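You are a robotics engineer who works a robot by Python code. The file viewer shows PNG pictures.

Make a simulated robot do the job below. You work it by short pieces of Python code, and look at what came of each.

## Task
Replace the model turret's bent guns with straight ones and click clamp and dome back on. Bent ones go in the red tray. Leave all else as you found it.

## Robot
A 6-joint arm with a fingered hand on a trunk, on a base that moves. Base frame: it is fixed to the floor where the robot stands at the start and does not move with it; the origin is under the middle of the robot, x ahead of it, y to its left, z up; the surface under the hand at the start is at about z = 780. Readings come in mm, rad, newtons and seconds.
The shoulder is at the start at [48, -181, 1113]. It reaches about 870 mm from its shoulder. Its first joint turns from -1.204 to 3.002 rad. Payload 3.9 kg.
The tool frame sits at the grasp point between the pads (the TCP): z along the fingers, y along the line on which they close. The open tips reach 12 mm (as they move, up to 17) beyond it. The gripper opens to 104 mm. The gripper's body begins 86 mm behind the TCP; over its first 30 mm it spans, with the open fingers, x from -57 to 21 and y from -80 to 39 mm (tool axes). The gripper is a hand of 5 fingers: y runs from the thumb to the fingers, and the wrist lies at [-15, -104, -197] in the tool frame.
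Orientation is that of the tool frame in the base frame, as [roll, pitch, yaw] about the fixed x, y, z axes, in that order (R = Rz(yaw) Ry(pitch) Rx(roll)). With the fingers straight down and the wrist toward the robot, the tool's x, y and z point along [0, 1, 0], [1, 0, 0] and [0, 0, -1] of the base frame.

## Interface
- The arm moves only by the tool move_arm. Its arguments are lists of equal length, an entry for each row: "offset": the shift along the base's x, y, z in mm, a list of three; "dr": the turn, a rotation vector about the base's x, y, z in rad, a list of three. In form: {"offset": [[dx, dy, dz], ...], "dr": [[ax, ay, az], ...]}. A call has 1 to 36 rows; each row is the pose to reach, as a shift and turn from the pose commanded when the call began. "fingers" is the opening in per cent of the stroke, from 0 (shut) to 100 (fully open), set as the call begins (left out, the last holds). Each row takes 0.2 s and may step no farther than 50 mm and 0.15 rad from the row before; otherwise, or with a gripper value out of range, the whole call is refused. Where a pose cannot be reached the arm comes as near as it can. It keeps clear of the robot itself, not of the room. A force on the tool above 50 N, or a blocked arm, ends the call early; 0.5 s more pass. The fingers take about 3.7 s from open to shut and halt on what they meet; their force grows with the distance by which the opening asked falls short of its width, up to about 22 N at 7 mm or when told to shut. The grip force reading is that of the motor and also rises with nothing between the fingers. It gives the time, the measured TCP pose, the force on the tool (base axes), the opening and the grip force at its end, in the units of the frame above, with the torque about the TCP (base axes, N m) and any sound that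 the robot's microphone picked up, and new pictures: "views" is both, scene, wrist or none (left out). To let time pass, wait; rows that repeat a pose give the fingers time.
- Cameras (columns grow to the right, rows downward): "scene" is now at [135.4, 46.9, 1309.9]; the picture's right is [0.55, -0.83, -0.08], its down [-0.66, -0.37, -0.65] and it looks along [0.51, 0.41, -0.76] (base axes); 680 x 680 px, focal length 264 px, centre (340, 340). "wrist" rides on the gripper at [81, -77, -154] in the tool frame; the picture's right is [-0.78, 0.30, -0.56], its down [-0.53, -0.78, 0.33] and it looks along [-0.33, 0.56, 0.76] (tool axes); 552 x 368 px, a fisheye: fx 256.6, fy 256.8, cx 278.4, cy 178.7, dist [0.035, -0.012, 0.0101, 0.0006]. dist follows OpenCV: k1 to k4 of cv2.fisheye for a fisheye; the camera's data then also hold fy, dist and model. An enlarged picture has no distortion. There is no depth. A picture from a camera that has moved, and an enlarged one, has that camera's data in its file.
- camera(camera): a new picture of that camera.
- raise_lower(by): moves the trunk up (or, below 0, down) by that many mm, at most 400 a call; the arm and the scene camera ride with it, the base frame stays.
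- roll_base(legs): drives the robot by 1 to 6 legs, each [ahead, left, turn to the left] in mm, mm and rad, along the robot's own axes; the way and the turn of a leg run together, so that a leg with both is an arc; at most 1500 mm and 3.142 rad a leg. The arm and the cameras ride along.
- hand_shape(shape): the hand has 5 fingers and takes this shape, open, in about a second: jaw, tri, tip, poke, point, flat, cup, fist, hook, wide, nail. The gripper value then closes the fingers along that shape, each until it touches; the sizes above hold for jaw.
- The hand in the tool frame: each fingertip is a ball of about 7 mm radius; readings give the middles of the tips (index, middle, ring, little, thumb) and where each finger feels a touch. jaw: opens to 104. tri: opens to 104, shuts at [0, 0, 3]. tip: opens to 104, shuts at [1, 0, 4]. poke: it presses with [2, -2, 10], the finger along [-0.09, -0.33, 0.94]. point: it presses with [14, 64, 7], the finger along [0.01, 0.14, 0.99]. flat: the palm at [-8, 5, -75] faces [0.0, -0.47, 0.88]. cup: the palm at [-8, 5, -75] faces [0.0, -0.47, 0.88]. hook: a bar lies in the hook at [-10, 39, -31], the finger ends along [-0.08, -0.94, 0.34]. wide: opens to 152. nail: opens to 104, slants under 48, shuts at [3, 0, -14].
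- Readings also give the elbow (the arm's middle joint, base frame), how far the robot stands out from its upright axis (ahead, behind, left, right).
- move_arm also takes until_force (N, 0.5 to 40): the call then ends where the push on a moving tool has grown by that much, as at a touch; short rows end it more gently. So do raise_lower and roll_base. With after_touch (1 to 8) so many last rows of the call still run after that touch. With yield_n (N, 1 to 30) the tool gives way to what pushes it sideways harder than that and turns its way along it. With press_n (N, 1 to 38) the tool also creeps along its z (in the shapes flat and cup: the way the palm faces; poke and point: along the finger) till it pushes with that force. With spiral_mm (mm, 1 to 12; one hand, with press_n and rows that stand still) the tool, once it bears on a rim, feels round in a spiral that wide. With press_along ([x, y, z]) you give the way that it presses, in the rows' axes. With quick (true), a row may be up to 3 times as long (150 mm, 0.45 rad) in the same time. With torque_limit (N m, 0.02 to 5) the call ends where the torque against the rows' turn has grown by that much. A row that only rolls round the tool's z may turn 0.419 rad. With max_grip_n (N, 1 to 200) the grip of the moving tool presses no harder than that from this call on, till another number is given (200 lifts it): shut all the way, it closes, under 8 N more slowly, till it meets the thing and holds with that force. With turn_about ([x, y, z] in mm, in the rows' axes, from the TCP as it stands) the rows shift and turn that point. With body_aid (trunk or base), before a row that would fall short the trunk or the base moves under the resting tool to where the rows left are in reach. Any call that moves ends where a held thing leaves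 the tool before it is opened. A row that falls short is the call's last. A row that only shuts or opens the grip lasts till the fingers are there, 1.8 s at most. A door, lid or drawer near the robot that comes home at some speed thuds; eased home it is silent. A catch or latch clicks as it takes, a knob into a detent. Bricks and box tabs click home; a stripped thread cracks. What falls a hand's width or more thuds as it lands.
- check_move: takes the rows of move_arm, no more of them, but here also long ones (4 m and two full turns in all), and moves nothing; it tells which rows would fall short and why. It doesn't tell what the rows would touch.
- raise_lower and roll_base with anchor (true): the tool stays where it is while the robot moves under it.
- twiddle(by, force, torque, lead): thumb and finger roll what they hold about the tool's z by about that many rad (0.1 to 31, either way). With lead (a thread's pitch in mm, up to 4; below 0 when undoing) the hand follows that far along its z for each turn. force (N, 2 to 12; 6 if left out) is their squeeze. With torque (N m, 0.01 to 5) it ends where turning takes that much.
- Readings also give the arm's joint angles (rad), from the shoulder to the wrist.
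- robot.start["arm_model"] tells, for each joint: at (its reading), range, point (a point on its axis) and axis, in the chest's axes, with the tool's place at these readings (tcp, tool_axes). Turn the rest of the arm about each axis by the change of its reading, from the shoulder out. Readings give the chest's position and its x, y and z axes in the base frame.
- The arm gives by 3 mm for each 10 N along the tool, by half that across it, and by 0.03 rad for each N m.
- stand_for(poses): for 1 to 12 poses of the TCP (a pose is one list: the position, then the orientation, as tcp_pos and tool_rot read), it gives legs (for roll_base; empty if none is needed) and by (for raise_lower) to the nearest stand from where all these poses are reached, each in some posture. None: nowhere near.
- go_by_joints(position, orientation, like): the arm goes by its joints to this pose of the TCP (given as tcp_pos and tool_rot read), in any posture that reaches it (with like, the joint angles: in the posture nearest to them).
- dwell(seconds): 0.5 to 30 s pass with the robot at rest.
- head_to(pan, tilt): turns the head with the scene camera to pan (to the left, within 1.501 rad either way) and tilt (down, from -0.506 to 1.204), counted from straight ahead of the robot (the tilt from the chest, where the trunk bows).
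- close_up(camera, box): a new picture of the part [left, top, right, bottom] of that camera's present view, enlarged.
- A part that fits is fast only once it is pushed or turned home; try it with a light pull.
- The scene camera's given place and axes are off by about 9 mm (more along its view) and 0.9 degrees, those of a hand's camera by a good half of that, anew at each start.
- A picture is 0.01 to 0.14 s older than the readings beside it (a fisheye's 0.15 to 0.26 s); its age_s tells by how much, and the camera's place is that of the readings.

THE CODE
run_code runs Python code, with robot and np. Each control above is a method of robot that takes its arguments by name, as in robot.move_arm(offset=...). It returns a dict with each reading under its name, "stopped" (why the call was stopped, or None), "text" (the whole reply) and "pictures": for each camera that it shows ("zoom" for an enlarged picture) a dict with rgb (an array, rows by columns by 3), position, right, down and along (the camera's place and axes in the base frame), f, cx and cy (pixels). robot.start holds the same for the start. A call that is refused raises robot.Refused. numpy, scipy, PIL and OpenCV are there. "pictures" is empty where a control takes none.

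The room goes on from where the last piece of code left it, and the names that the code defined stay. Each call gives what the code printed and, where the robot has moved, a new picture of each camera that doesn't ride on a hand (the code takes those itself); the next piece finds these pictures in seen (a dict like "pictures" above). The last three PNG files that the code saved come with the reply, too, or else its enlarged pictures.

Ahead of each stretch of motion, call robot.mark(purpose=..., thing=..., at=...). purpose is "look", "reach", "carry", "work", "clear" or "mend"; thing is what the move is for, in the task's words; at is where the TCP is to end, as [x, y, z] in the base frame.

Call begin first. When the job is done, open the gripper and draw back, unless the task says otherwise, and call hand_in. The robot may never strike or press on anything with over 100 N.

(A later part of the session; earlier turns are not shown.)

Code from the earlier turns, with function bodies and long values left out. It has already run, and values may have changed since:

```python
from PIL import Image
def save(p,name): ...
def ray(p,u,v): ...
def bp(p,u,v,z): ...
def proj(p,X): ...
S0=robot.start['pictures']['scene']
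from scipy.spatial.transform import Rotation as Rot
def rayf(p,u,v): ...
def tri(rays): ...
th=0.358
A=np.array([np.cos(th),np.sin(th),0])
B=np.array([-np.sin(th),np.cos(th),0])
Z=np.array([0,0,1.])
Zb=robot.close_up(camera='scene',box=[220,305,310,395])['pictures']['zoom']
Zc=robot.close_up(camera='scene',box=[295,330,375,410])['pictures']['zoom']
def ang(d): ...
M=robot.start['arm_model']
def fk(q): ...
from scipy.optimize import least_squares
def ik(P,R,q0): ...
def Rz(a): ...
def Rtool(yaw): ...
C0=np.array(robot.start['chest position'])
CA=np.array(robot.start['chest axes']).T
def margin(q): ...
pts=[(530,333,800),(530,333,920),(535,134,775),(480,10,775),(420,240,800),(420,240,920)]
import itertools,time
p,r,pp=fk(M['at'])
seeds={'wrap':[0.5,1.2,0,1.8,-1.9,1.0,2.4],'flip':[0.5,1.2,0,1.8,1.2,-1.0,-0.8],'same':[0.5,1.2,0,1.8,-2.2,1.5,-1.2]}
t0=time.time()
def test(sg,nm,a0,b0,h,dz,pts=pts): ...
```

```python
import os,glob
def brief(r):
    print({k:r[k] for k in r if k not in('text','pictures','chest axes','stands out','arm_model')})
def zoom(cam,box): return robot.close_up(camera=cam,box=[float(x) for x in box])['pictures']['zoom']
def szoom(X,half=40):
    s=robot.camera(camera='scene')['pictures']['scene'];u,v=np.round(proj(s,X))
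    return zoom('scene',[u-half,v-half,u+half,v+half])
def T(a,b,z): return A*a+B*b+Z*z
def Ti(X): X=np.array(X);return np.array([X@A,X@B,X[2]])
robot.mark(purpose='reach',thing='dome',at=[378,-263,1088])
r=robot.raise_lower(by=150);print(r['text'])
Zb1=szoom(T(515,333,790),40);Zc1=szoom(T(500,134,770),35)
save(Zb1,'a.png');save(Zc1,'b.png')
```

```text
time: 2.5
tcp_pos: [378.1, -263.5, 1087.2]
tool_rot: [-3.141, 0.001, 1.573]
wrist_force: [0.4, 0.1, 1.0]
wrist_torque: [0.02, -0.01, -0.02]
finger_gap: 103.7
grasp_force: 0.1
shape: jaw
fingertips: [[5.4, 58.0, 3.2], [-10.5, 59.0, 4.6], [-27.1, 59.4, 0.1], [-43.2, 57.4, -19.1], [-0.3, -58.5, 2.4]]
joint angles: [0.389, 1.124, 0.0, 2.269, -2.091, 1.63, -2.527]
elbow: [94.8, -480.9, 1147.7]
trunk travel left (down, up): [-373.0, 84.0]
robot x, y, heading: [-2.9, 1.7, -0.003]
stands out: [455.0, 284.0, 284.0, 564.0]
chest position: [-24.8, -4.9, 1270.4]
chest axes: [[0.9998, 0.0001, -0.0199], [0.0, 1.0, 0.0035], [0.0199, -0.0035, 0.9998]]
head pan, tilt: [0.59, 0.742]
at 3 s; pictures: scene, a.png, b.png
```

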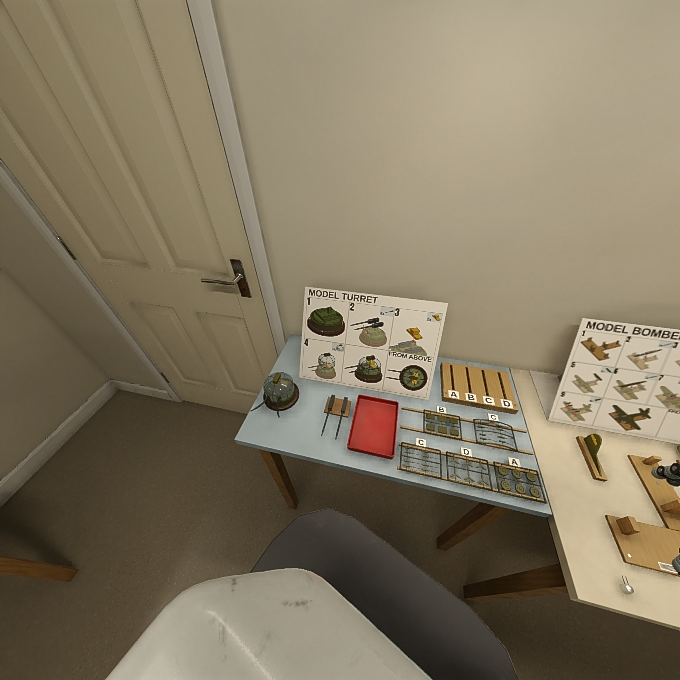

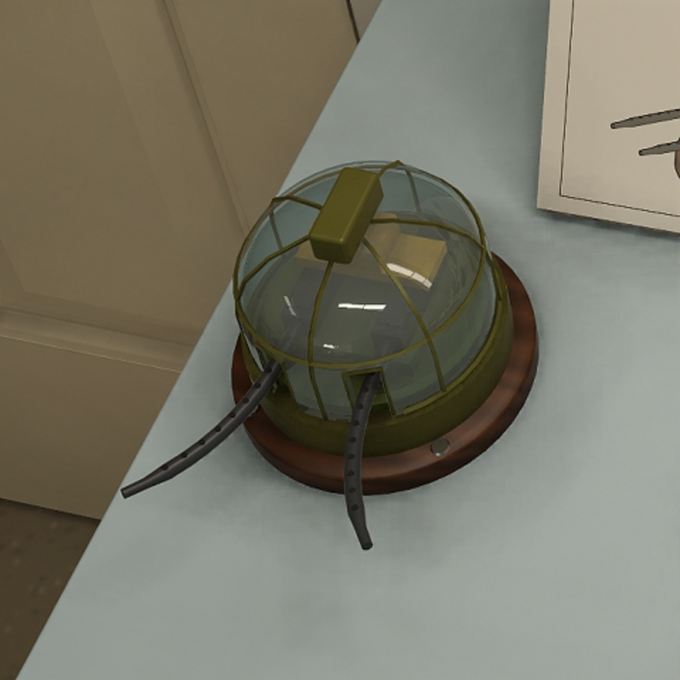

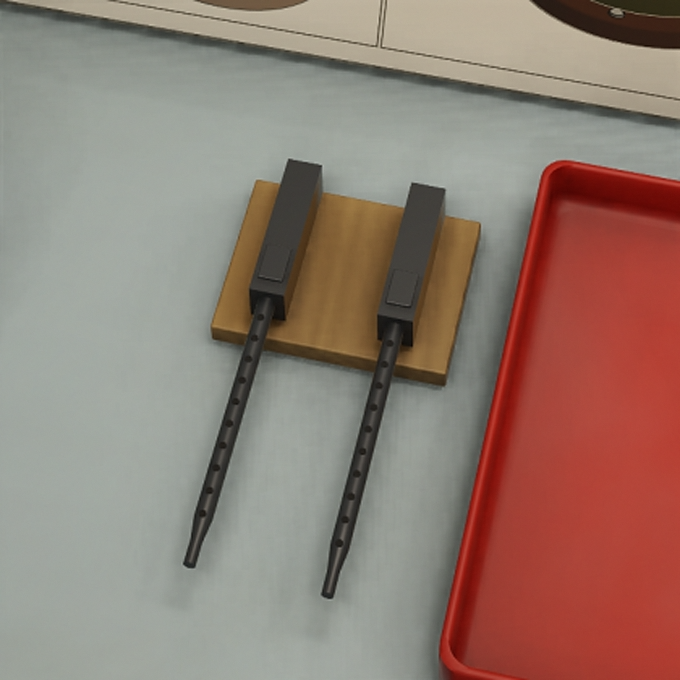

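```python
for n,p0,q0,p1,q1 in [('screw',Zb,(434,428),Zb1,(440,447)),('tipR',Zb,(337,520),Zb1,(368,546)),('tipL',Zb,(80,479),Zb1,(124,494)),('knobBL',Zb,(304,128),Zb1,(344,167)),
   ('g1',Zc,(294,137),Zc1,(289,159)),('g2',Zc,(461,158),Zc1,(446,188)),('boardFR',Zc,(466,359),Zc1,(444,385)),('gtip',Zc,(338,571),Zc1,(327,595))]:
    X,e=tri([ray(p0,*q0),ray(p1,*q1)]);print(n,Ti(X),e)
S1=seen['scene']
X,e=tri([ray(S0,288,211),ray(S1,305,287)]);print('sheetTL',Ti(X),e)
X,e=tri([ray(S0,476,214),ray(S1,448,303)]);print('sheetTR',Ti(X),e)
X,e=tri([ray(Zb,540,189),ray(Zb1,538,208)]);print('sheetBL',Ti(X),e)
C0=np.array(r['chest position'])-np.array([-2.9,1.7,0]);CA=np.array(r['chest axes']).T
pts=[(530,333,800),(530,333,920),(535,134,775),(490,10,775),(420,240,760),(420,240,920)]
for a0,b0,h in itertools.product([0,30],[150,200,250,300],[0.8,0.9,1.0,1.1]):
    mm,qs=test(1,'wrap',a0,b0,h,0,pts)
    print(a0,b0,h,round(mm,2),'min|q5|',np.abs(qs[:,5]).min().round(2),qs[0],qs[min(3,len(qs)-1)])
```

```text
screw [486.694 286.073 775.912] [1.24, 1.24]
tipR [419.066 276.714 823.874] [1.39, 1.39]
tipL [418.132 362.437 825.672] [1.36, 1.36]
knobBL [537.92  328.368 862.63 ] [0.79, 0.79]
g1 [552.786 163.361 782.031] [0.93, 0.93]
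g2 [556.719 112.105 776.865] [0.84, 0.84]
boardFR [502.453 100.963 750.405] [0.83, 0.83]
gtip [416.031 116.878 773.721] [1.19, 1.19]
sheetTL [ 742.23   286.68  1042.054] [0.25, 0.25]
sheetTR [ 751.745 -134.251 1038.474] [0.73, 0.73]
sheetBL [603.27  291.213 769.338] [1.12, 1.12]
0 150 0.8 0.31 min|q5| 1.26 [ 0.595  0.053  0.     0.933 -2.483  1.279  1.869] [ 0.046  0.715  0.     1.248 -1.743  1.263  1.62 ]
0 150 0.9 0.41 min|q5| 1.12 [ 0.526  0.158  0.     1.035 -2.406  1.28   1.935] [-0.128  0.845  0.     1.299 -1.561  1.118  1.63 ]
0 150 1.0 0.48 min|q5| 0.93 [ 0.451  0.27   0.     1.122 -2.319  1.262  2.003] [-0.347  0.982  0.     1.35  -1.329  0.934  1.595]
0 150 1.1 0.4 min|q5| 0.7 [ 0.366  0.389  0.     1.198 -2.221  1.222  2.073] [-0.635  1.131  0.     1.415 -0.982  0.704  1.455]
0 200 0.8 0.38 min|q5| 1.25 [ 0.516  0.145  0.     1.05  -2.399  1.336  1.86 ] [-0.012  0.807  0.     1.187 -1.61   1.247  1.513]
0 200 0.9 0.43 min|q5| 1.09 [ 0.443  0.256  0.     1.136 -2.309  1.316  1.927] [-0.217  0.937  0.     1.241 -1.393  1.09   1.498]
0 200 1.0 0.49 min|q5| 0.89 [ 0.359  0.375  0.     1.211 -2.209  1.274  1.995] [-0.481  1.074  0.     1.3   -1.101  0.892  1.415]
0 200 1.1 0.3 min|q5| 0.64 [ 0.262  0.501  0.     1.277 -2.098  1.209  2.063] [-0.856  1.248  0.     1.403 -0.585  0.641  1.138]
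0 250 0.8 0.38 min|q5| 1.25 [ 0.448  0.245  0.     1.129 -2.301  1.369  1.843] [-0.058  0.884  0.     1.101 -1.487  1.249  1.391]
0 250 0.9 0.44 min|q5| 1.09 [ 0.366  0.362  0.     1.204 -2.198  1.328  1.91 ] [-0.296  1.009  0.     1.159 -1.234  1.088  1.351]
0 250 1.0 0.53 min|q5| 0.89 [ 0.269  0.487  0.     1.271 -2.085  1.263  1.975] [-0.604  1.143  0.     1.231 -0.88   0.89   1.222]
0 250 1.1 -1.62 min|q5| 0.64 [ 0.153  0.62   0.     1.329 -1.958  1.169  2.036] [-1.118  1.388  0.     1.396 -0.083  0.639  0.741]
0 300 0.8 0.39 min|q5| 1.21 [ 0.386  0.351  0.     1.176 -2.192  1.382  1.817] [-0.081  0.94   0.     0.985 -1.389  1.279  1.257]
0 300 0.9 0.48 min|q5| 0.98 [ 0.291  0.473  0.     1.244 -2.076  1.32   1.88 ] [-0.346  1.056  0.     1.048 -1.106  1.126  1.202]
0 300 1.0 -21.28 min|q5| 0.64 [ 0.176  0.604  0.     1.305 -1.947  1.231  1.938] [-0.683  1.177  0.     1.129 -0.718  0.945  1.054]
0 300 1.1 -1.79 min|q5| 0.77 [ 0.034  0.743  0.     1.358 -1.799  1.107  1.985] [-1.152  1.358  0.     1.269 -0.048  0.771  0.667]
30 150 0.8 0.29 min|q5| 1.2 [ 0.497  0.032  0.     1.098 -2.512  1.323  1.922] [-0.069  0.749  0.     1.368 -1.706  1.204  1.667]
30 150 0.9 0.4 min|q5| 1.03 [ 0.436  0.139  0.     1.183 -2.432  1.311  1.991] [-0.251  0.885  0.     1.415 -1.519  1.034  1.668]
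30 150 1.0 0.45 min|q5| 0.82 [ 0.368  0.254  0.     1.258 -2.344  1.282  2.064] [-0.485  1.03   0.     1.464 -1.27   0.821  1.608]
30 150 1.1 0.33 min|q5| 0.55 [ 0.288  0.376  0.     1.325 -2.248  1.231  2.14 ] [-0.806  1.2    0.     1.541 -0.835  0.55   1.376]
30 200 0.8 0.36 min|q5| 1.17 [ 0.423  0.131  0.     1.201 -2.418  1.368  1.913] [-0.142  0.851  0.     1.31  -1.551  1.169  1.551]
30 200 0.9 0.41 min|q5| 0.98 [ 0.356  0.245  0.     1.275 -2.326  1.335  1.985] [-0.364  0.989  0.     1.361 -1.319  0.982  1.514]
30 200 1.0 0.44 min|q5| 0.75 [ 0.277  0.366  0.     1.341 -2.227  1.282  2.059] [-0.657  1.142  0.     1.426 -0.973  0.748  1.373]
30 200 1.1 -5.24 min|q5| 0.48 [ 0.183  0.495  0.     1.4   -2.119  1.204  2.133] [-1.093  1.37   0.     1.564 -0.183  0.478  0.834]
30 250 0.8 0.36 min|q5| 1.16 [ 0.357  0.239  0.     1.271 -2.31   1.388  1.9  ] [-0.209  0.936  0.     1.231 -1.402  1.156  1.417]
30 250 0.9 0.44 min|q5| 0.96 [ 0.279  0.359  0.     1.337 -2.207  1.334  1.971] [-0.472  1.073  0.     1.289 -1.117  0.961  1.34 ]
30 250 1.0 0.31 min|q5| 0.71 [ 0.185  0.487  0.     1.396 -2.096  1.255  2.042] [-0.843  1.245  0.     1.385 -0.635  0.713  1.095]
30 250 1.1 -12.19 min|q5| 0.63 [ 0.07   0.624  0.     1.449 -1.974  1.147  2.109] [-1.152  1.361  0.     1.44  -0.072  0.628  0.699]
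30 300 0.8 0.39 min|q5| 1.18 [ 0.294  0.353  0.     1.314 -2.19   1.388  1.877] [-0.256  0.998  0.     1.125 -1.273  1.175  1.274]
30 300 0.9 0.48 min|q5| 0.75 [ 0.201  0.48   0.     1.374 -2.075  1.311  1.944] [-0.556  1.128  0.     1.192 -0.943  0.985  1.168]
30 300 1.0 -28.88 min|q5| 0.61 [ 0.086  0.615  0.     1.428 -1.949  1.204  2.006] [-1.008  1.323  0.     1.324 -0.33   0.745  0.835]
30 300 1.1 -13.07 min|q5| 0.75 [-0.057  0.76   0.     1.477 -1.807  1.062  2.057] [-1.152  1.309  0.     1.288 -0.093  0.786  0.662]
at 3 s; pictures: none, as the robot has not moved
```

```python
h=0.92
D=T(10,220,0)-np.array([-2.9,1.7,0])
leg=Rz(-(h/2-0.003))@D/np.sinc(h/2/np.pi)
print(leg)
robot.mark(purpose='reach',thing='dome',at=list(T(10,220,0)+Rz(h)@np.array([381,-265,1087])))
r=robot.roll_base(legs=[[float(leg[0]),float(leg[1]),h]]);print(r['text'])
r=robot.head_to(pan=-0.55,tilt=1.0);print(r['text'])
Zb2=szoom(T(515,325,800),40);Zc2=szoom(T(500,134,770),35)
save(Zb2,'a.png');save(Zc2,'b.png')
```

```text
[ 34.761 222.908   0.   ]
time: 5.8
tcp_pos: [373.9, 349.9, 1089.6]
tool_rot: [3.139, 0.001, 2.488]
wrist_force: [0.0, -0.3, -0.8]
wrist_torque: [-0.05, -0.02, -0.02]
finger_gap: 103.7
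grasp_force: 0.2
shape: jaw
fingertips: [[5.4, 58.0, 3.2], [-10.5, 59.0, 4.6], [-27.1, 59.4, 0.1], [-43.2, 57.4, -19.1], [-0.3, -58.5, 2.4]]
joint angles: [0.394, 1.122, 0.0, 2.271, -2.091, 1.635, -2.525]
elbow: [375.1, -7.1, 1149.6]
trunk travel left (down, up): [-374.0, 83.0]
robot x, y, heading: [-64.1, 209.8, 0.916]
stands out: [454.0, 326.0, 286.0, 563.0]
chest position: [-76.5, 187.4, 1270.5]
chest axes: [[0.6089, 0.793, -0.02], [-0.7931, 0.609, 0.0031], [0.0147, 0.014, 0.9998]]
head pan, tilt: [0.59, 0.742]
time: 7.6
tcp_pos: [374.4, 349.5, 1089.6]
tool_rot: [3.139, 0.001, 2.488]
wrist_force: [-0.9, -0.2, 0.2]
wrist_torque: [-0.01, -0.03, 0.01]
finger_gap: 103.7
grasp_force: 0.1
shape: jaw
fingertips: [[5.4, 58.0, 3.2], [-10.5, 59.0, 4.6], [-27.1, 59.4, 0.1], [-43.2, 57.4, -19.1], [-0.3, -58.5, 2.4]]
joint angles: [0.394, 1.122, 0.0, 2.271, -2.089, 1.635, -2.525]
elbow: [375.1, -7.1, 1149.6]
trunk travel left (down, up): [-374.0, 83.0]
robot x, y, heading: [-64.1, 209.8, 0.916]
stands out: [454.0, 326.0, 286.0, 564.0]
chest position: [-76.2, 187.1, 1270.5]
chest axes: [[0.6089, 0.793, -0.0199], [-0.7931, 0.6091, 0.0035], [0.0149, 0.0137, 0.9998]]
head pan, tilt: [-0.55, 1.002]
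at 8 s; pictures: scene, a.png, b.png
```

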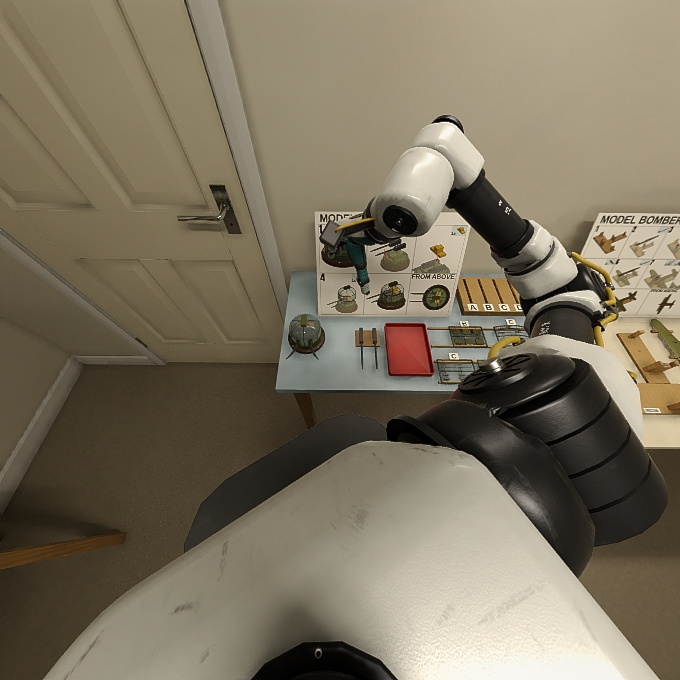

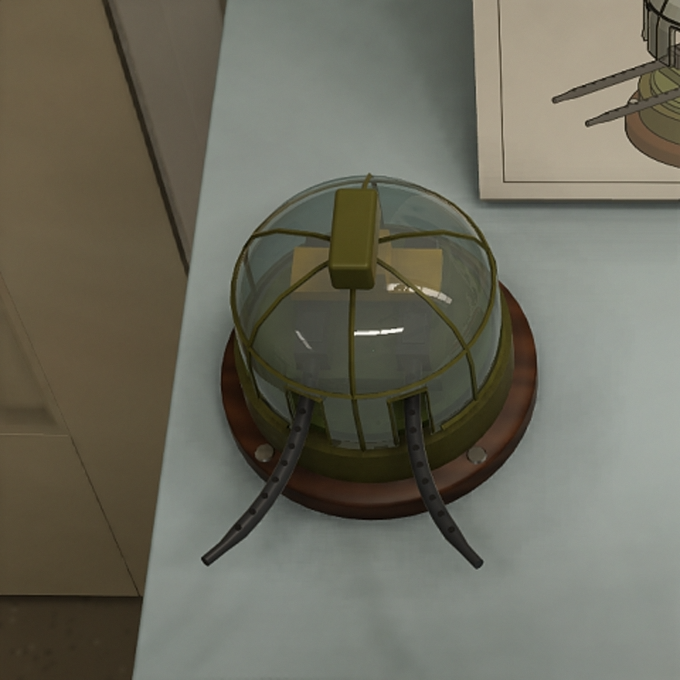

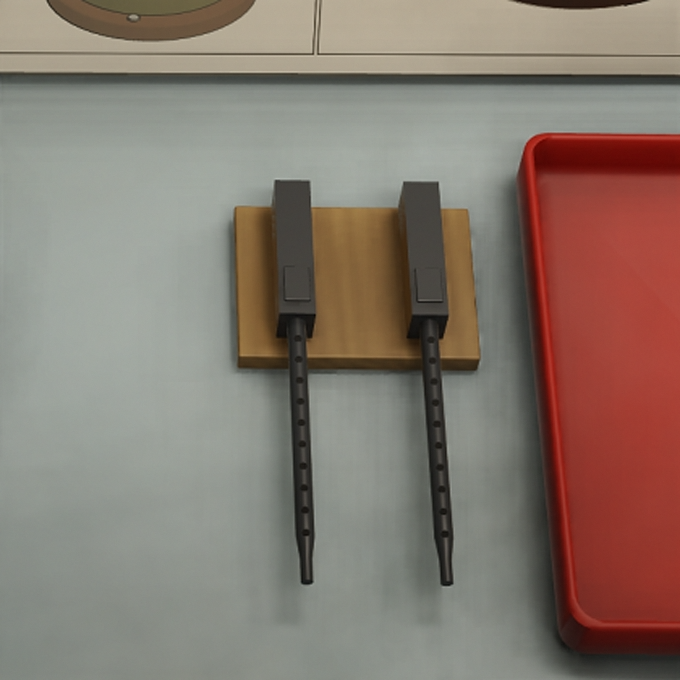

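```python
obs={'screw':[(Zb,(434,428)),(Zb1,(440,447)),(Zb2,(477,456))],
'screwL':[(Zb,(234,398)),(Zb2,(264,454))],
'tipR':[(Zb,(337,520)),(Zb1,(368,546)),(Zb2,(479,565))],
'tipL':[(Zb,(80,479)),(Zb1,(124,494)),(Zb2,(206,562))],
'knobFR':[(Zb,(300,205)),(Zb1,(345,241)),(Zb2,(370,265))],
'g1BL':[(Zc,(294,137)),(Zc1,(289,159)),(Zc2,(275,180))],
'g1FR':[(Zc,(289,271)),(Zc1,(284,295)),(Zc2,(316,313))],
'g2BR':[(Zc,(461,158)),(Zc1,(446,188)),(Zc2,(439,181))],
'g2FR':[(Zc,(427,291)),(Zc1,(412,320)),(Zc2,(448,314))],
'boardFR':[(Zc,(466,359)),(Zc1,(444,385)),(Zc2,(478,371))],
'boardFL':[(Zc,(220,324)),(Zc1,(213,339)),(Zc2,(238,367))],
'gtip':[(Zc,(338,571)),(Zc1,(327,595)),(Zc2,(447,582))],
'sheetBL':[(Zb,(540,189)),(Zb1,(538,208)),(Zb2,(480,199))]}
for n,o in obs.items():
    X,e=tri([ray(p,*q) for p,q in o]);print(n,Ti(X),e)
print(Ti(Zb2['position']))
def chest(r): return np.array(r['chest position']),np.array(r['chest axes']).T
cp,ca=chest(r)
RW=Rtool(np.pi+0.36)
q1,e=ik(ca.T@(T(490,315,990)-cp),ca.T@RW,seeds['wrap']);print(q1,e)
q0=np.array(r['joint angles'])
for s in np.linspace(0,1,11):
    p,R,pp=fk(q0+s*(q1-q0));P=ca@p+cp;R=ca@R
    print(round(s,1),Ti(P),'cam',Ti(P+R@[81,-77,-154]),'wrist',Ti(P+R@[-15,-104,-197]),'elbow',Ti(ca@pp[3]+cp))
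```

```text
screw [474.392 276.83  795.112] [1.25, 2.55, 1.31]
screwL [473.096 348.625 795.12 ] [0.2, 0.2]
tipR [411.488 270.19  836.651] [1.08, 2.42, 1.35]
tipL [411.282 354.714 837.084] [1.07, 2.44, 1.39]
knobFR [495.957 306.566 876.162] [1.7, 2.59, 0.99]
g1BL [534.602 156.64  806.55 ] [1.33, 2.28, 0.98]
g1FR [487.043 145.85  806.922] [1.18, 2.26, 1.09]
g2BR [534.383 106.503 807.191] [1.47, 2.34, 0.92]
g2FR [487.473 106.653 806.316] [1.39, 2.41, 1.03]
boardFR [480.226  95.383 785.922] [1.16, 2.46, 1.31]
boardFL [481.58  167.733 783.536] [1.23, 2.11, 0.9]
gtip [402.259 111.695 801.112] [1.27, 2.1, 0.83]
sheetBL [587.836 282.082 788.148] [1.31, 2.42, 1.15]
[  91.232  214.747 1455.   ]
[ 0.462  0.46   0.     1.736 -2.13   1.715  2.405] 2.1151116970256786e-13
0.0 [ 470.127  197.584 1090.79 ] cam [ 361.289  225.663 1244.317] wrist [ 389.228  130.069 1287.623] elbow [ 346.844 -138.554 1148.02 ]
0.1 [ 476.162  226.266 1092.319] cam [ 414.264  241.205 1271.624] wrist [ 404.357  133.585 1282.32 ] elbow [ 348.314 -125.677 1130.561]
0.2 [ 490.658  250.503 1096.876] cam [ 472.656  231.657 1285.358] wrist [ 418.998  137.726 1275.74 ] elbow [ 349.091 -111.744 1113.868]
0.3 [ 511.239  266.822 1099.65 ] cam [ 522.955  202.675 1278.402] wrist [ 433.035  142.681 1267.934] elbow [ 349.163  -96.824 1098.012]
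0.4 [ 533.249  274.457 1096.31 ] cam [ 553.37   165.265 1250.83 ] wrist [ 446.364  148.618 1258.98 ] elbow [ 348.519  -80.988 1083.062]
0.5 [ 551.056  275.369 1084.583] cam [ 557.419  132.241 1209.795] wrist [ 458.881  155.678 1248.972] elbow [ 347.151  -64.312 1069.081]
0.6 [ 559.688  273.469 1065.1  ] cam [ 536.008  114.493 1166.935] wrist [ 470.485  163.975 1238.015] elbow [ 345.054  -46.876 1056.129]
0.7 [ 556.32  273.35 1041.2 ] cam [ 497.305  118.209 1134.222] wrist [ 481.059  173.597 1226.216] elbow [ 342.225  -28.764 1044.259]
0.8 [ 541.135  278.981 1017.798] cam [ 454.396  143.757 1119.754] wrist [ 490.471  184.612 1213.691] elbow [ 338.663  -10.063 1033.52 ]
0.9 [517.293 292.736 999.709] cam [ 421.386  186.317 1124.931] wrist [ 498.571  197.075 1200.569] elbow [ 334.371    9.136 1023.953]
1.0 [489.987 314.995 990.013] cam [ 409.141  237.829 1144.003] wrist [ 505.196  211.023 1187.003] elbow [ 329.354   28.74  1015.597]
at 8 s; pictures: none, as the robot has not moved
```

```python
def projf(p,X):
    if p.get('model')=='fisheye':
        d=np.array(X,float)-p['position'];c=np.array([d@p['right'],d@p['down'],d@p['along']])
        rr=np.hypot(c[0],c[1]);t=np.arctan2(rr,c[2]);k=p['dist']
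        td=t*(1+k[0]*t**2+k[1]*t**4+k[2]*t**6+k[3]*t**8)
        return np.array([p['cx']+p['f']*td*c[0]/rr,p['cy']+p['fy']*td*c[1]/rr])
    return proj(p,X)
def wpic(): return robot.camera(camera='wrist')['pictures']['wrist']
def wzoom(X,half=60):
    s=wpic();u,v=np.round(projf(s,X))
    u=min(max(u,half),552-half);v=min(max(v,half),368-half)
    return zoom('wrist',[u-half,v-half,u+half,v+half])
W2=wpic();save(W2,'w.png')
Wb2=wzoom(T(500,313,830),50);Wc2=wzoom(T(490,130,795),50)
print({k:(v if k!='rgb' else v.shape) for k,v in Wb2.items()})
print({k:(v if k!='rgb' else v.shape) for k,v in W2.items()})
save(Wb2,'a.png');save(Wc2,'b.png')
S2=robot.camera(camera='scene');print(S2.keys());S2=S2['pictures']['scene']
r2=r
```

```text
{'position': array([ 263.4,  338.3, 1242.1]), 'right': array([ 0.796, -0.236,  0.557]), 'down': array([-0.047, -0.942, -0.332]), 'along': array([ 0.604,  0.238, -0.761]), 'f': 1139.4, 'cx': 829.5, 'cy': 248.0, 'age_s': 0.217, 'rgb': (552, 552, 3)}
{'position': array([ 263.4,  338.3, 1242.1]), 'right': array([ 0.796, -0.236,  0.557]), 'down': array([-0.047, -0.942, -0.332]), 'along': array([ 0.604,  0.238, -0.761]), 'f': 256.6, 'cx': 278.4, 'cy': 178.7, 'fy': 256.8, 'dist': array([ 0.035, -0.012,  0.01 ,  0.001]), 'model': 'fisheye', 'age_s': 0.217, 'rgb': (368, 552, 3)}
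dict_keys(['stopped', 'text', 'taken', 'pictures'])
at 8 s; pictures: w.png, a.png, b.png
```

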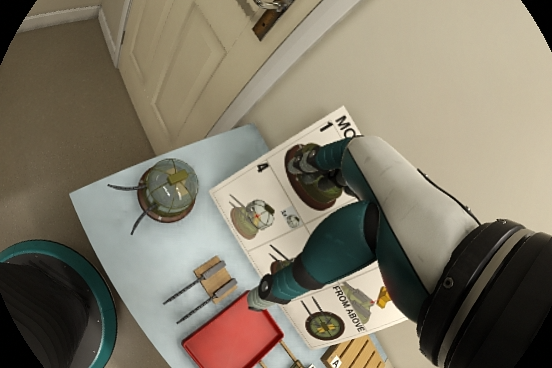

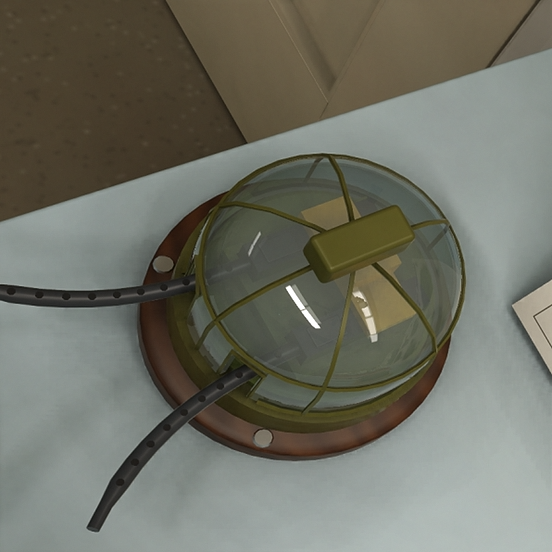

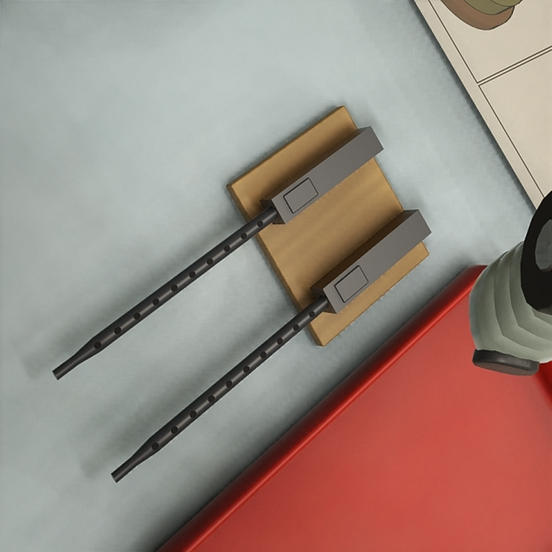

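```python
obs['screw'].append((Wb2,(263,438)));obs['screwL'].append((Wb2,(163.5,264)));obs['tipR'].append((Wb2,(93,529)))
obs['sheetBL'].append((Wb2,(512,305)));obs['knobFR'].append((Wb2,(331,268)))
obs['g1BL'].append((Wc2,(371,127)));obs['g1FR'].append((Wc2,(285,224)));obs['g2BR'].append((Wc2,(432,233)));obs['g2FR'].append((Wc2,(335,313)))
obs['gtip'].append((Wc2,(114,478)))
def iswrist(p): return p['rgb'].shape[0]!=680 and p['rgb'].shape[1]!=680
CAL={'s':np.zeros(6),'w':np.zeros(6)}
def corr(p,c=None):
    if c is None: c=CAL['w' if iswrist(p) else 's']
    Rm=np.array([p['right'],p['down'],p['along']]).T
    U,_,Vt=np.linalg.svd(Rm);Rm=U@Vt
    q=dict(p);q['position']=p['position']+Rm@c[:3];Rm=Rm@Rot.from_rotvec(c[3:]).as_matrix()
    q['right'],q['down'],q['along']=Rm.T;return q
fixed=[]  # (pic, uv, X, sigma_px)
def ba(obs,show=True,sig=0.0008):
    names=list(obs);X0=[tri([rayf(corr(p),*q) for p,q in obs[n]])[0] for n in names]
    def f(x):
        cs,cw=x[:6],x[6:12];X=x[12:].reshape(-1,3);o=[cs/[5,5,8,.009,.009,.009],cw/[3,3,4.5,.005,.005,.005]];cache={}
        for n,P in zip(names,X):
            for p,q in obs[n]:
                if id(p) not in cache: cache[id(p)]=corr(p,cw if iswrist(p) else cs)
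                o.append((projf(cache[id(p)],P)-q)/np.hypot(p['f']*sig,1))
        for p,q,P,s in fixed: o.append((projf(corr(p,cw if iswrist(p) else cs),P)-q)/s)
        return np.concatenate(o)
    s=least_squares(f,np.r_[CAL['s'],CAL['w'],np.ravel(X0)],x_scale='jac',loss='soft_l1',f_scale=2)
    CAL['s'],CAL['w']=s.x[:6],s.x[6:12];sd=np.sqrt(np.diag(np.linalg.inv(s.jac.T@s.jac)))
    print('cost',s.cost,len(s.fun));print('s',CAL['s'][:3],CAL['s'][3:]*1e3,sd[:3],sd[3:6]*1e3);print('w',CAL['w'][:3],CAL['w'][3:]*1e3,sd[6:9],sd[9:12]*1e3)
    P=dict(zip(names,s.x[12:].reshape(-1,3)))
    if show:
        for i,n in enumerate(names): print(n,Ti(P[n]).round(1),sd[12+3*i:15+3*i].round(1),tri([rayf(corr(p),*q) for p,q in obs[n]])[1])
    return P
PT=ba(obs)
```

```text
cost 7.634996009667915 108
s [  0.926  -2.067 -11.634] [-10.765   0.161  -1.35 ] [3.287 3.165 2.838] [1.812 3.473 2.581]
w [-1.436 -1.856 -8.06 ] [ 2.872 -0.763 -0.696] [2.703 2.354 2.408] [4.306 4.029 3.601]
screw [466.7 275.9 793.1] [2.1 2.8 3.2] [0.09, 0.25, 0.18, 0.12]
screwL [466.4 349.2 793.4] [2.1 2.7 3.2] [0.15, 0.22, 0.09]
tipR [403.7 269.2 835.7] [2.1 2.6 3.1] [0.19, 0.12, 0.31, 0.3]
tipL [403.1 354.8 836.2] [2.2 2.7 3.1] [0.05, 0.13, 0.16]
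knobFR [490.  307.  874.1] [2.  2.7 3.2] [0.67, 0.2, 0.6, 0.51]
g1BL [527.4 154.3 805.1] [2.3 3.  3.3] [0.04, 0.03, 0.16, 0.1]
g1FR [479.7 143.4 805.5] [2.3 2.9 3.3] [0.18, 0.05, 0.11, 0.12]
g2BR [527.5 103.6 805.5] [2.4 3.1 3.4] [0.09, 0.09, 0.09, 0.09]
g2FR [479.9 103.8 805. ] [2.4 3.  3.3] [0.36, 0.26, 0.07, 0.52]
boardFR [473.2  92.3 783.6] [2.7 3.1 4.1] [0.3, 0.23, 0.43]
boardFL [474.2 165.6 781.3] [2.5 3.  3.9] [0.09, 0.18, 0.1]
gtip [394.3 108.6 799.9] [2.4 3.  3.3] [0.07, 0.21, 0.17, 0.29]
sheetBL [580.8 281.2 785.6] [2.2 3.  3.4] [0.06, 0.17, 0.08, 0.15]
at 8 s; pictures: none, as the robot has not moved
```

```python
P=T(502,312.5,950)
q1,e=ik(ca.T@(P-cp),ca.T@RW,seeds['wrap']);print(q1,e)
robot.mark(purpose='reach',thing='dome',at=list(P))
r=robot.hand_shape(shape='tri');print(r['fingertips'])
r=robot.go_by_joints(position=[float(x) for x in P],orientation=[float(x) for x in Rot.from_matrix(RW).as_euler('xyz')],like=[float(x) for x in q1]);print(r['text'])
r3=r
W3=wpic();save(W3,'w.png')
Wb3=wzoom(T(480,313,830),90);Wc3=wzoom(T(470,130,800),60)
save(Wb3,'a.png');save(Wc3,'b.png')
```

```text
[ 0.411  0.453  0.     1.654 -2.149  1.628  2.308] 2.1404620524116412e-13
[[8.4, 58.3, 3.3], [-9.1, 58.8, 4.3], [-25.1, -7.0, -51.6], [-35.9, -8.9, -53.8], [-0.3, -58.5, 2.4]]
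time: 16.0
tcp_pos: [360.8, 468.8, 949.4]
tool_rot: [3.137, 0.002, -2.783]
wrist_force: [1.0, 0.4, 0.0]
wrist_torque: [0.01, 0.01, -0.02]
finger_gap: 102.1
grasp_force: 0.1
shape: tri
fingertips: [[8.4, 58.3, 3.3], [-9.1, 58.8, 4.3], [-25.4, -7.4, -55.0], [-36.6, -8.1, -62.4], [-0.5, -60.2, 1.9]]
joint angles: [0.408, 0.454, 0.0, 1.667, -2.152, 1.628, 2.318]
elbow: [289.7, 132.6, 1007.2]
trunk travel left (down, up): [-374.0, 83.0]
robot x, y, heading: [-64.1, 209.8, 0.916]
stands out: [530.0, 326.0, 286.0, 394.0]
chest position: [-76.3, 188.9, 1270.1]
chest axes: [[0.6089, 0.793, -0.0206], [-0.7931, 0.6091, 0.0027], [0.0147, 0.0146, 0.9998]]
head pan, tilt: [-0.55, 1.002]
at 16 s; pictures: scene, w.png, a.png, b.png
```

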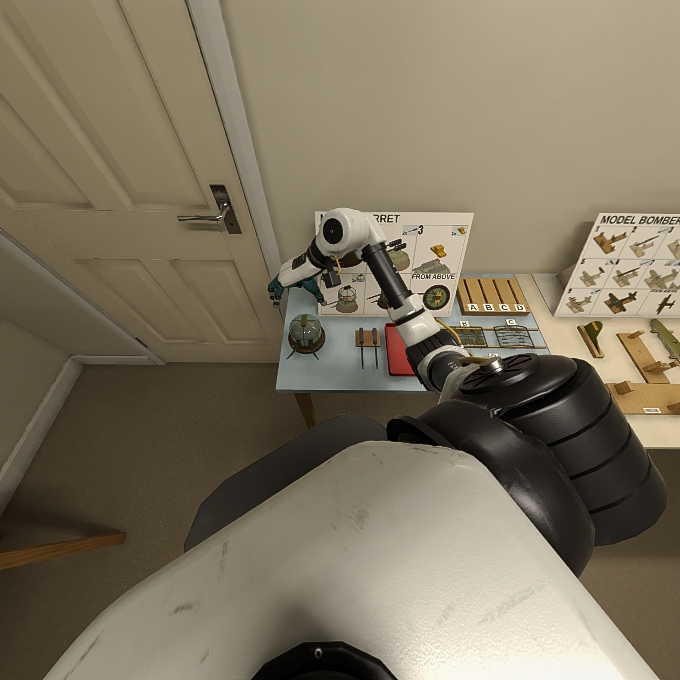

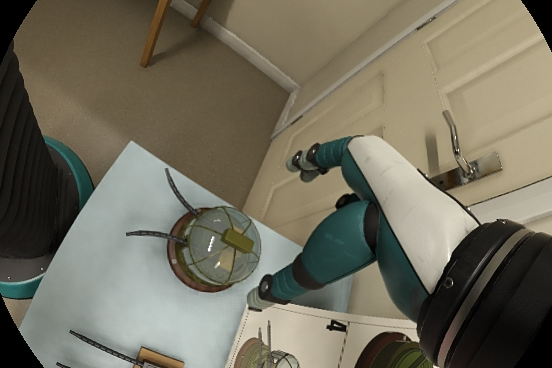

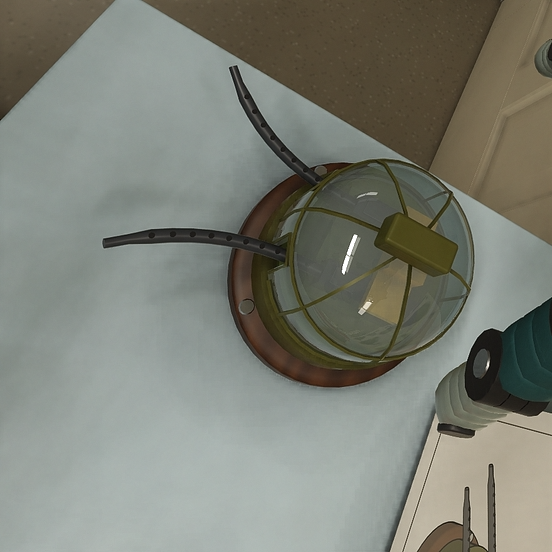

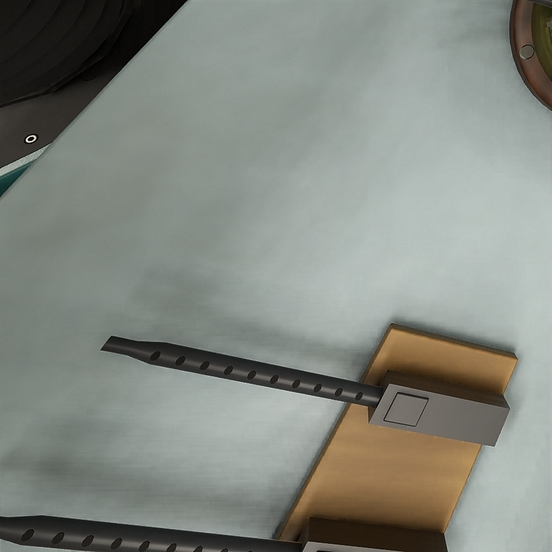

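```python
obs['screw'].append((Wb3,(246.5,306)));obs['screwL'].append((Wb3,(320,171)));obs['tipR'].append((Wb3,(104,243)));obs['tipL'].append((Wb3,(233,67)))
obs['g1BL'].append((Wc3,(511,408)));obs['g1FR'].append((Wc3,(369,423)))
PT=ba(obs)
from PIL import ImageDraw
def Rof(r): return Rot.from_euler('xyz',r['tool_rot']).as_matrix()
def tips(r): return np.array(r['tcp_pos'])+np.array(r['fingertips'])@Rof(r).T
def over(p,name,pts=[],lines=[],balls=[],scale=1):
    c=corr(p);im=Image.fromarray(p['rgb'].astype(np.uint8));im=im.resize((int(im.width*scale),int(im.height*scale)),Image.LANCZOS);d=ImageDraw.Draw(im)
    f=lambda X:(projf(c,X)+.5)*scale-.5
    for X in pts:
        u,v=f(X);d.line([u-4,v,u+4,v],fill='red');d.line([u,v-4,u,v+4],fill='red')
    for L in lines: d.line([tuple(f(X)) for X in L],fill='cyan')
    for X in balls:
        u,v=f(X);rr=7*scale*c['f']/((X-c['position'])@c['along']);d.ellipse([u-rr,v-rr,u+rr,v+rr],outline='yellow')
    im.save(name)
def rect(a,b,z,la,lb): return [T(a+i*la/2,b+j*lb/2,z) for i,j in [(1,1),(1,-1),(-1,-1),(-1,1),(1,1)]]
def circ(a,b,z,R): return [T(a+R*np.cos(t),b+R*np.sin(t),z) for t in np.linspace(0,2*np.pi,61)]
Wk3=wzoom(T(503,313,840),55)
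over(Wk3,'a.png',lines=[rect(505,312.5,875,32,13)],scale=1.5)
Sk3=szoom(T(503,313,900),45)
over(Sk3,'b.png',lines=[rect(505,312.5,875,32,13)],balls=tips(r3)[[0,1,4]],scale=1.5)
Wf3=zoom('wrist',[190,140,380,330]);over(Wf3,'c.png',balls=tips(r3)[[0,1,4]],scale=1.5)
```

```text
cost 10.40447935938456 120
s [  0.145  -1.909 -11.83 ] [-10.788   0.895  -0.669] [2.364 1.598 1.557] [1.553 3.306 2.146]
w [-3.146 -0.666 -8.363] [4.999 2.209 0.238] [1.528 1.426 1.873] [3.955 3.639 3.138]
screw [466.3 276.  793.6] [0.7 0.8 2.5] [0.15, 0.24, 0.17, 0.23, 0.16]
screwL [465.7 349.  794.4] [0.7 1.  2.5] [0.19, 0.28, 0.39, 0.44]
tipR [403.1 269.3 836.4] [0.6 0.7 2.4] [0.12, 0.13, 0.36, 0.44, 0.12]
tipL [402.8 355.  836.6] [0.7 0.8 2.3] [0.08, 0.15, 0.16, 0.09]
knobFR [489.2 306.8 874.9] [0.7 1.1 2.4] [0.61, 0.24, 0.47, 0.35]
g1BL [527.6 154.6 804.6] [1.  1.  2.5] [0.05, 0.07, 0.05, 0.37, 0.38]
g1FR [479.3 143.6 805.8] [0.9 0.9 2.5] [0.13, 0.04, 0.15, 0.28, 0.33]
g2BR [527.1 103.9 805.6] [1.2 1.1 2.7] [0.07, 0.09, 0.14, 0.2]
g2FR [479.5 104.1 805.1] [1.1 1.  2.7] [0.38, 0.26, 0.14, 0.64]
boardFR [472.7  92.5 783.9] [1.7 1.2 3.5] [0.3, 0.22, 0.41]
boardFL [473.8 165.8 781.6] [1.4 1.3 3.3] [0.08, 0.19, 0.11]
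gtip [394.  109.  799.8] [1.  0.8 2.7] [0.05, 0.23, 0.09, 0.21]
sheetBL [580.5 281.3 785.8] [1.3 1.4 2.7] [0.06, 0.15, 0.09, 0.13]
at 16 s; pictures: a.png, b.png, c.png
```

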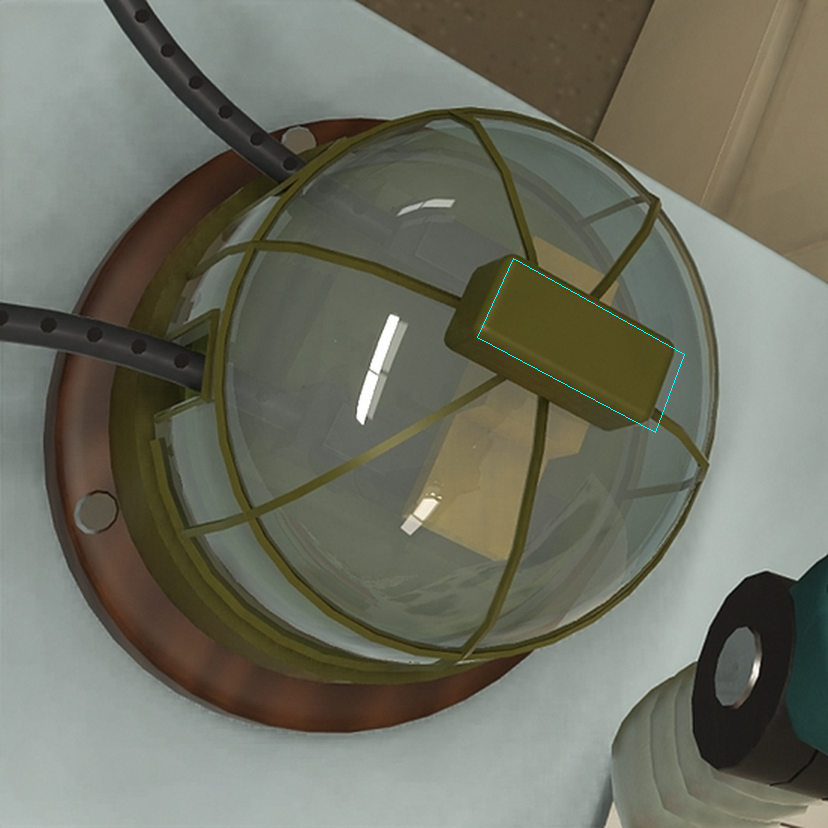

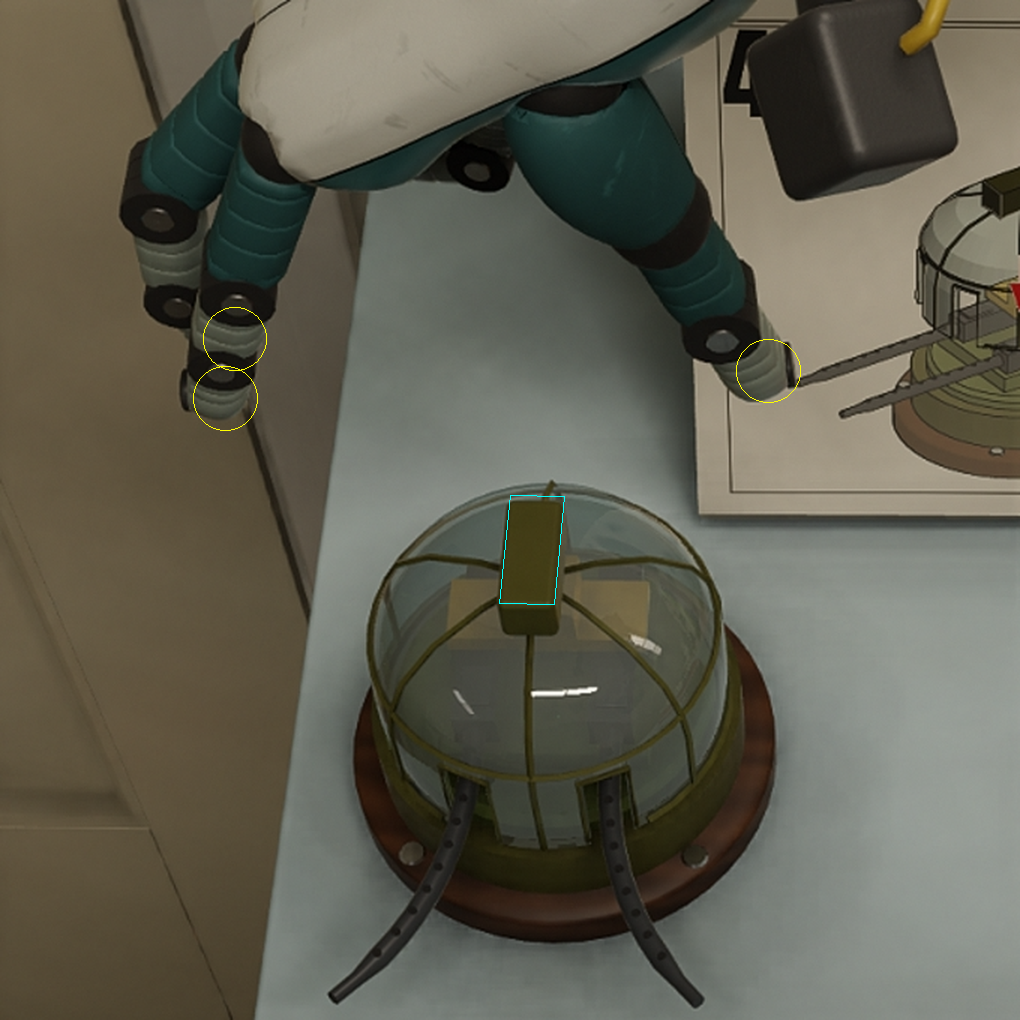

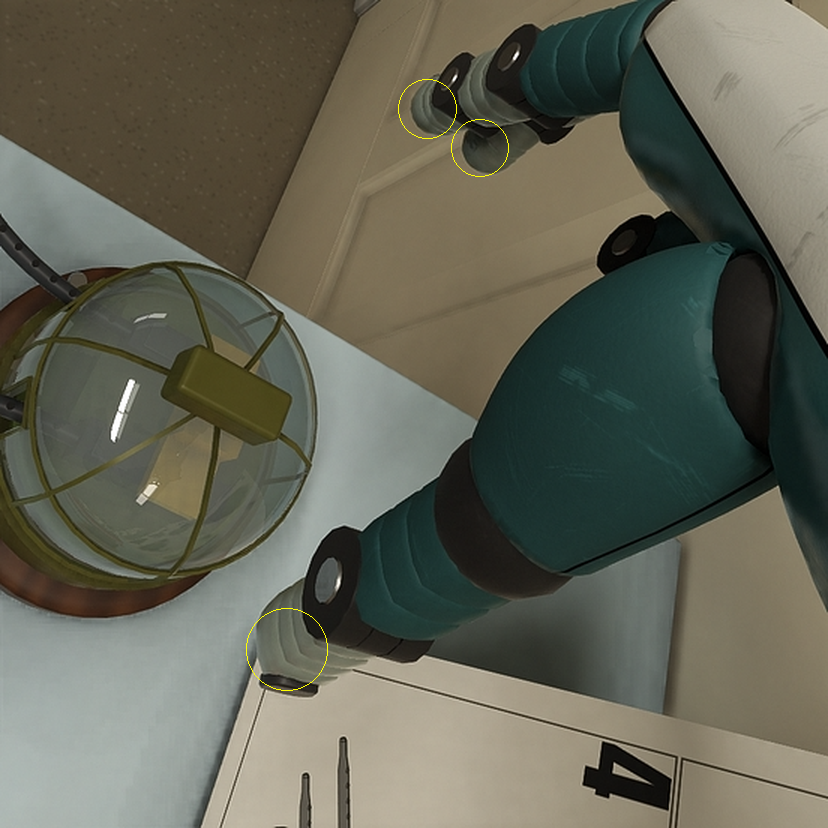

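```python
tp=tips(r3)
u=lambda x,y:(np.array([x,y])+.5)/1.5-.5
fixed[:]=[(Sk3,u(220,392),tp[0],4),(Sk3,u(762,370),tp[4],4),(Wf3,u(436,108),tp[0],4),(Wf3,u(487,147),tp[1],4),(Wf3,u(293,645),tp[4],5)]
PT=ba(obs)
CMD=P.copy();CR=RW.copy();LAST=r3
def rep(r):
    R=Rof(r);dr=Rot.from_matrix(R@RW.T).as_rotvec()
    print('t',r['time'],'tcp',Ti(r['tcp_pos']).round(1),'cmd',Ti(CMD).round(1),'rot mrad',(Ti(dr)*1e3).round(0),'F',Ti(r['wrist_force']).round(1),'Tq',Ti(r['wrist_torque']).round(2),'gap',r['finger_gap'],'grip',r['grasp_force'],'stopped',r['stopped'])
    known=('time','tcp_pos','tool_rot','wrist_force:','wrist_torque:','finger_gap','grasp_force','shape','elbow','trunk travel','robot x','stands out','chest','head pan')
    for l in r['text'].split('\n'):
        if not l.startswith(known): print('   ',l)
def rows(P,drs=None,**kw):
    global CMD,CR,LAST
    off=[[float(x) for x in p-CMD] for p in P]
    drs=[[0.,0.,0.]]*len(off) if drs is None else [[float(x) for x in d] for d in drs]
    r=robot.move_arm(offset=off,dr=drs,**kw)
    if r['stopped'] or 'press_n' in kw or 'yield_n' in kw: CMD=np.array(r['tcp_pos'],float)
    else: CMD=np.array(P[-1],float)
    CR=Rot.from_rotvec(drs[-1]).as_matrix()@CR
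    LAST=r;rep(r);return r
def line(P1,n,P0=None,ease=True):
    P0=CMD if P0 is None else P0
    s=np.arange(1,n+1)/n
    if ease: s=.5*s+.5*(1-np.cos(np.pi*s))/2
    return [P0+(P1-P0)*x for x in s]
robot.mark(purpose='reach',thing='dome',at=list(T(503.5,312.5,872)))
r=rows(line(T(503.5,312.5,876),12),fingers=32)
r4=r
Wk4=wzoom(T(495,313,850),80);Sk4=szoom(T(490,313,850),35)
over(Wk4,'a.png',lines=[rect(503.5,312.5,874,32,13)],balls=tips(r)[[0,1,4]],scale=1.5)
over(Sk4,'b.png',lines=[rect(503.5,312.5,874,32,13)],balls=tips(r)[[0,1,4]],scale=1.5)
```

```text
cost 12.006099447790685 130
s [  1.644  -0.898 -11.818] [-10.541  -0.433  -1.209] [2.04  1.253 1.294] [1.527 2.836 1.907]
w [-4.771 -0.338 -8.027] [ 4.696  4.428 -1.591] [0.977 1.171 1.155] [3.637 2.838 2.499]
screw [466.1 275.7 792.2] [0.6 0.7 1.8] [0.1, 0.24, 0.21, 0.24, 0.11]
screwL [465.5 348.6 793.1] [0.5 0.9 1.9] [0.19, 0.33, 0.39, 0.36]
tipR [402.9 268.9 835.1] [0.5 0.6 1.6] [0.14, 0.18, 0.36, 0.34, 0.11]
tipL [402.5 354.6 835.3] [0.5 0.8 1.6] [0.07, 0.17, 0.2, 0.03]
knobFR [488.9 306.5 873.8] [0.7 1.  1.8] [0.56, 0.32, 0.5, 0.47]
g1BL [527.6 154.1 803.2] [1.  0.9 1.8] [0.06, 0.05, 0.03, 0.35, 0.39]
g1FR [479.3 143.  804.3] [0.9 0.7 1.7] [0.16, 0.01, 0.17, 0.31, 0.3]
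g2BR [527.2 103.3 804.2] [1.2 0.9 1.9] [0.05, 0.11, 0.09, 0.17]
g2FR [479.6 103.5 803.6] [1.1 0.8 1.9] [0.39, 0.3, 0.14, 0.66]
boardFR [472.7  91.9 782.5] [1.7 1.1 2.9] [0.32, 0.27, 0.47]
boardFL [473.7 165.3 780.2] [1.4 1.2 2.8] [0.09, 0.15, 0.07]
gtip [393.9 108.3 798.3] [0.9 0.7 1.8] [0.05, 0.17, 0.01, 0.13]
sheetBL [580.4 281.  784.7] [1.2 1.3 2.3] [0.07, 0.15, 0.09, 0.09]
t 18.8 tcp [504.4 312.9 875.7] cmd [503.5 312.5 876. ] rot mrad [ 4. -1. -1.] F [-0.6 -0.4  0.4] Tq [0.   0.03 0.01] gap 33.3 grip 0.2 stopped None
    fingertips: [[9.9, 24.2, 4.4], [-7.6, 24.1, 4.0], [-25.4, -7.4, -55.0], [-36.6, -8.1, -62.4], [0.3, -24.5, 3.7]]
    joint angles: [0.314, 0.408, 0.0, 1.552, -2.196, 1.484, 2.173]
    joints allow a turn about the tool's z of: [0.698, -0.873]
at 19 s; pictures: scene, a.png, b.png
```

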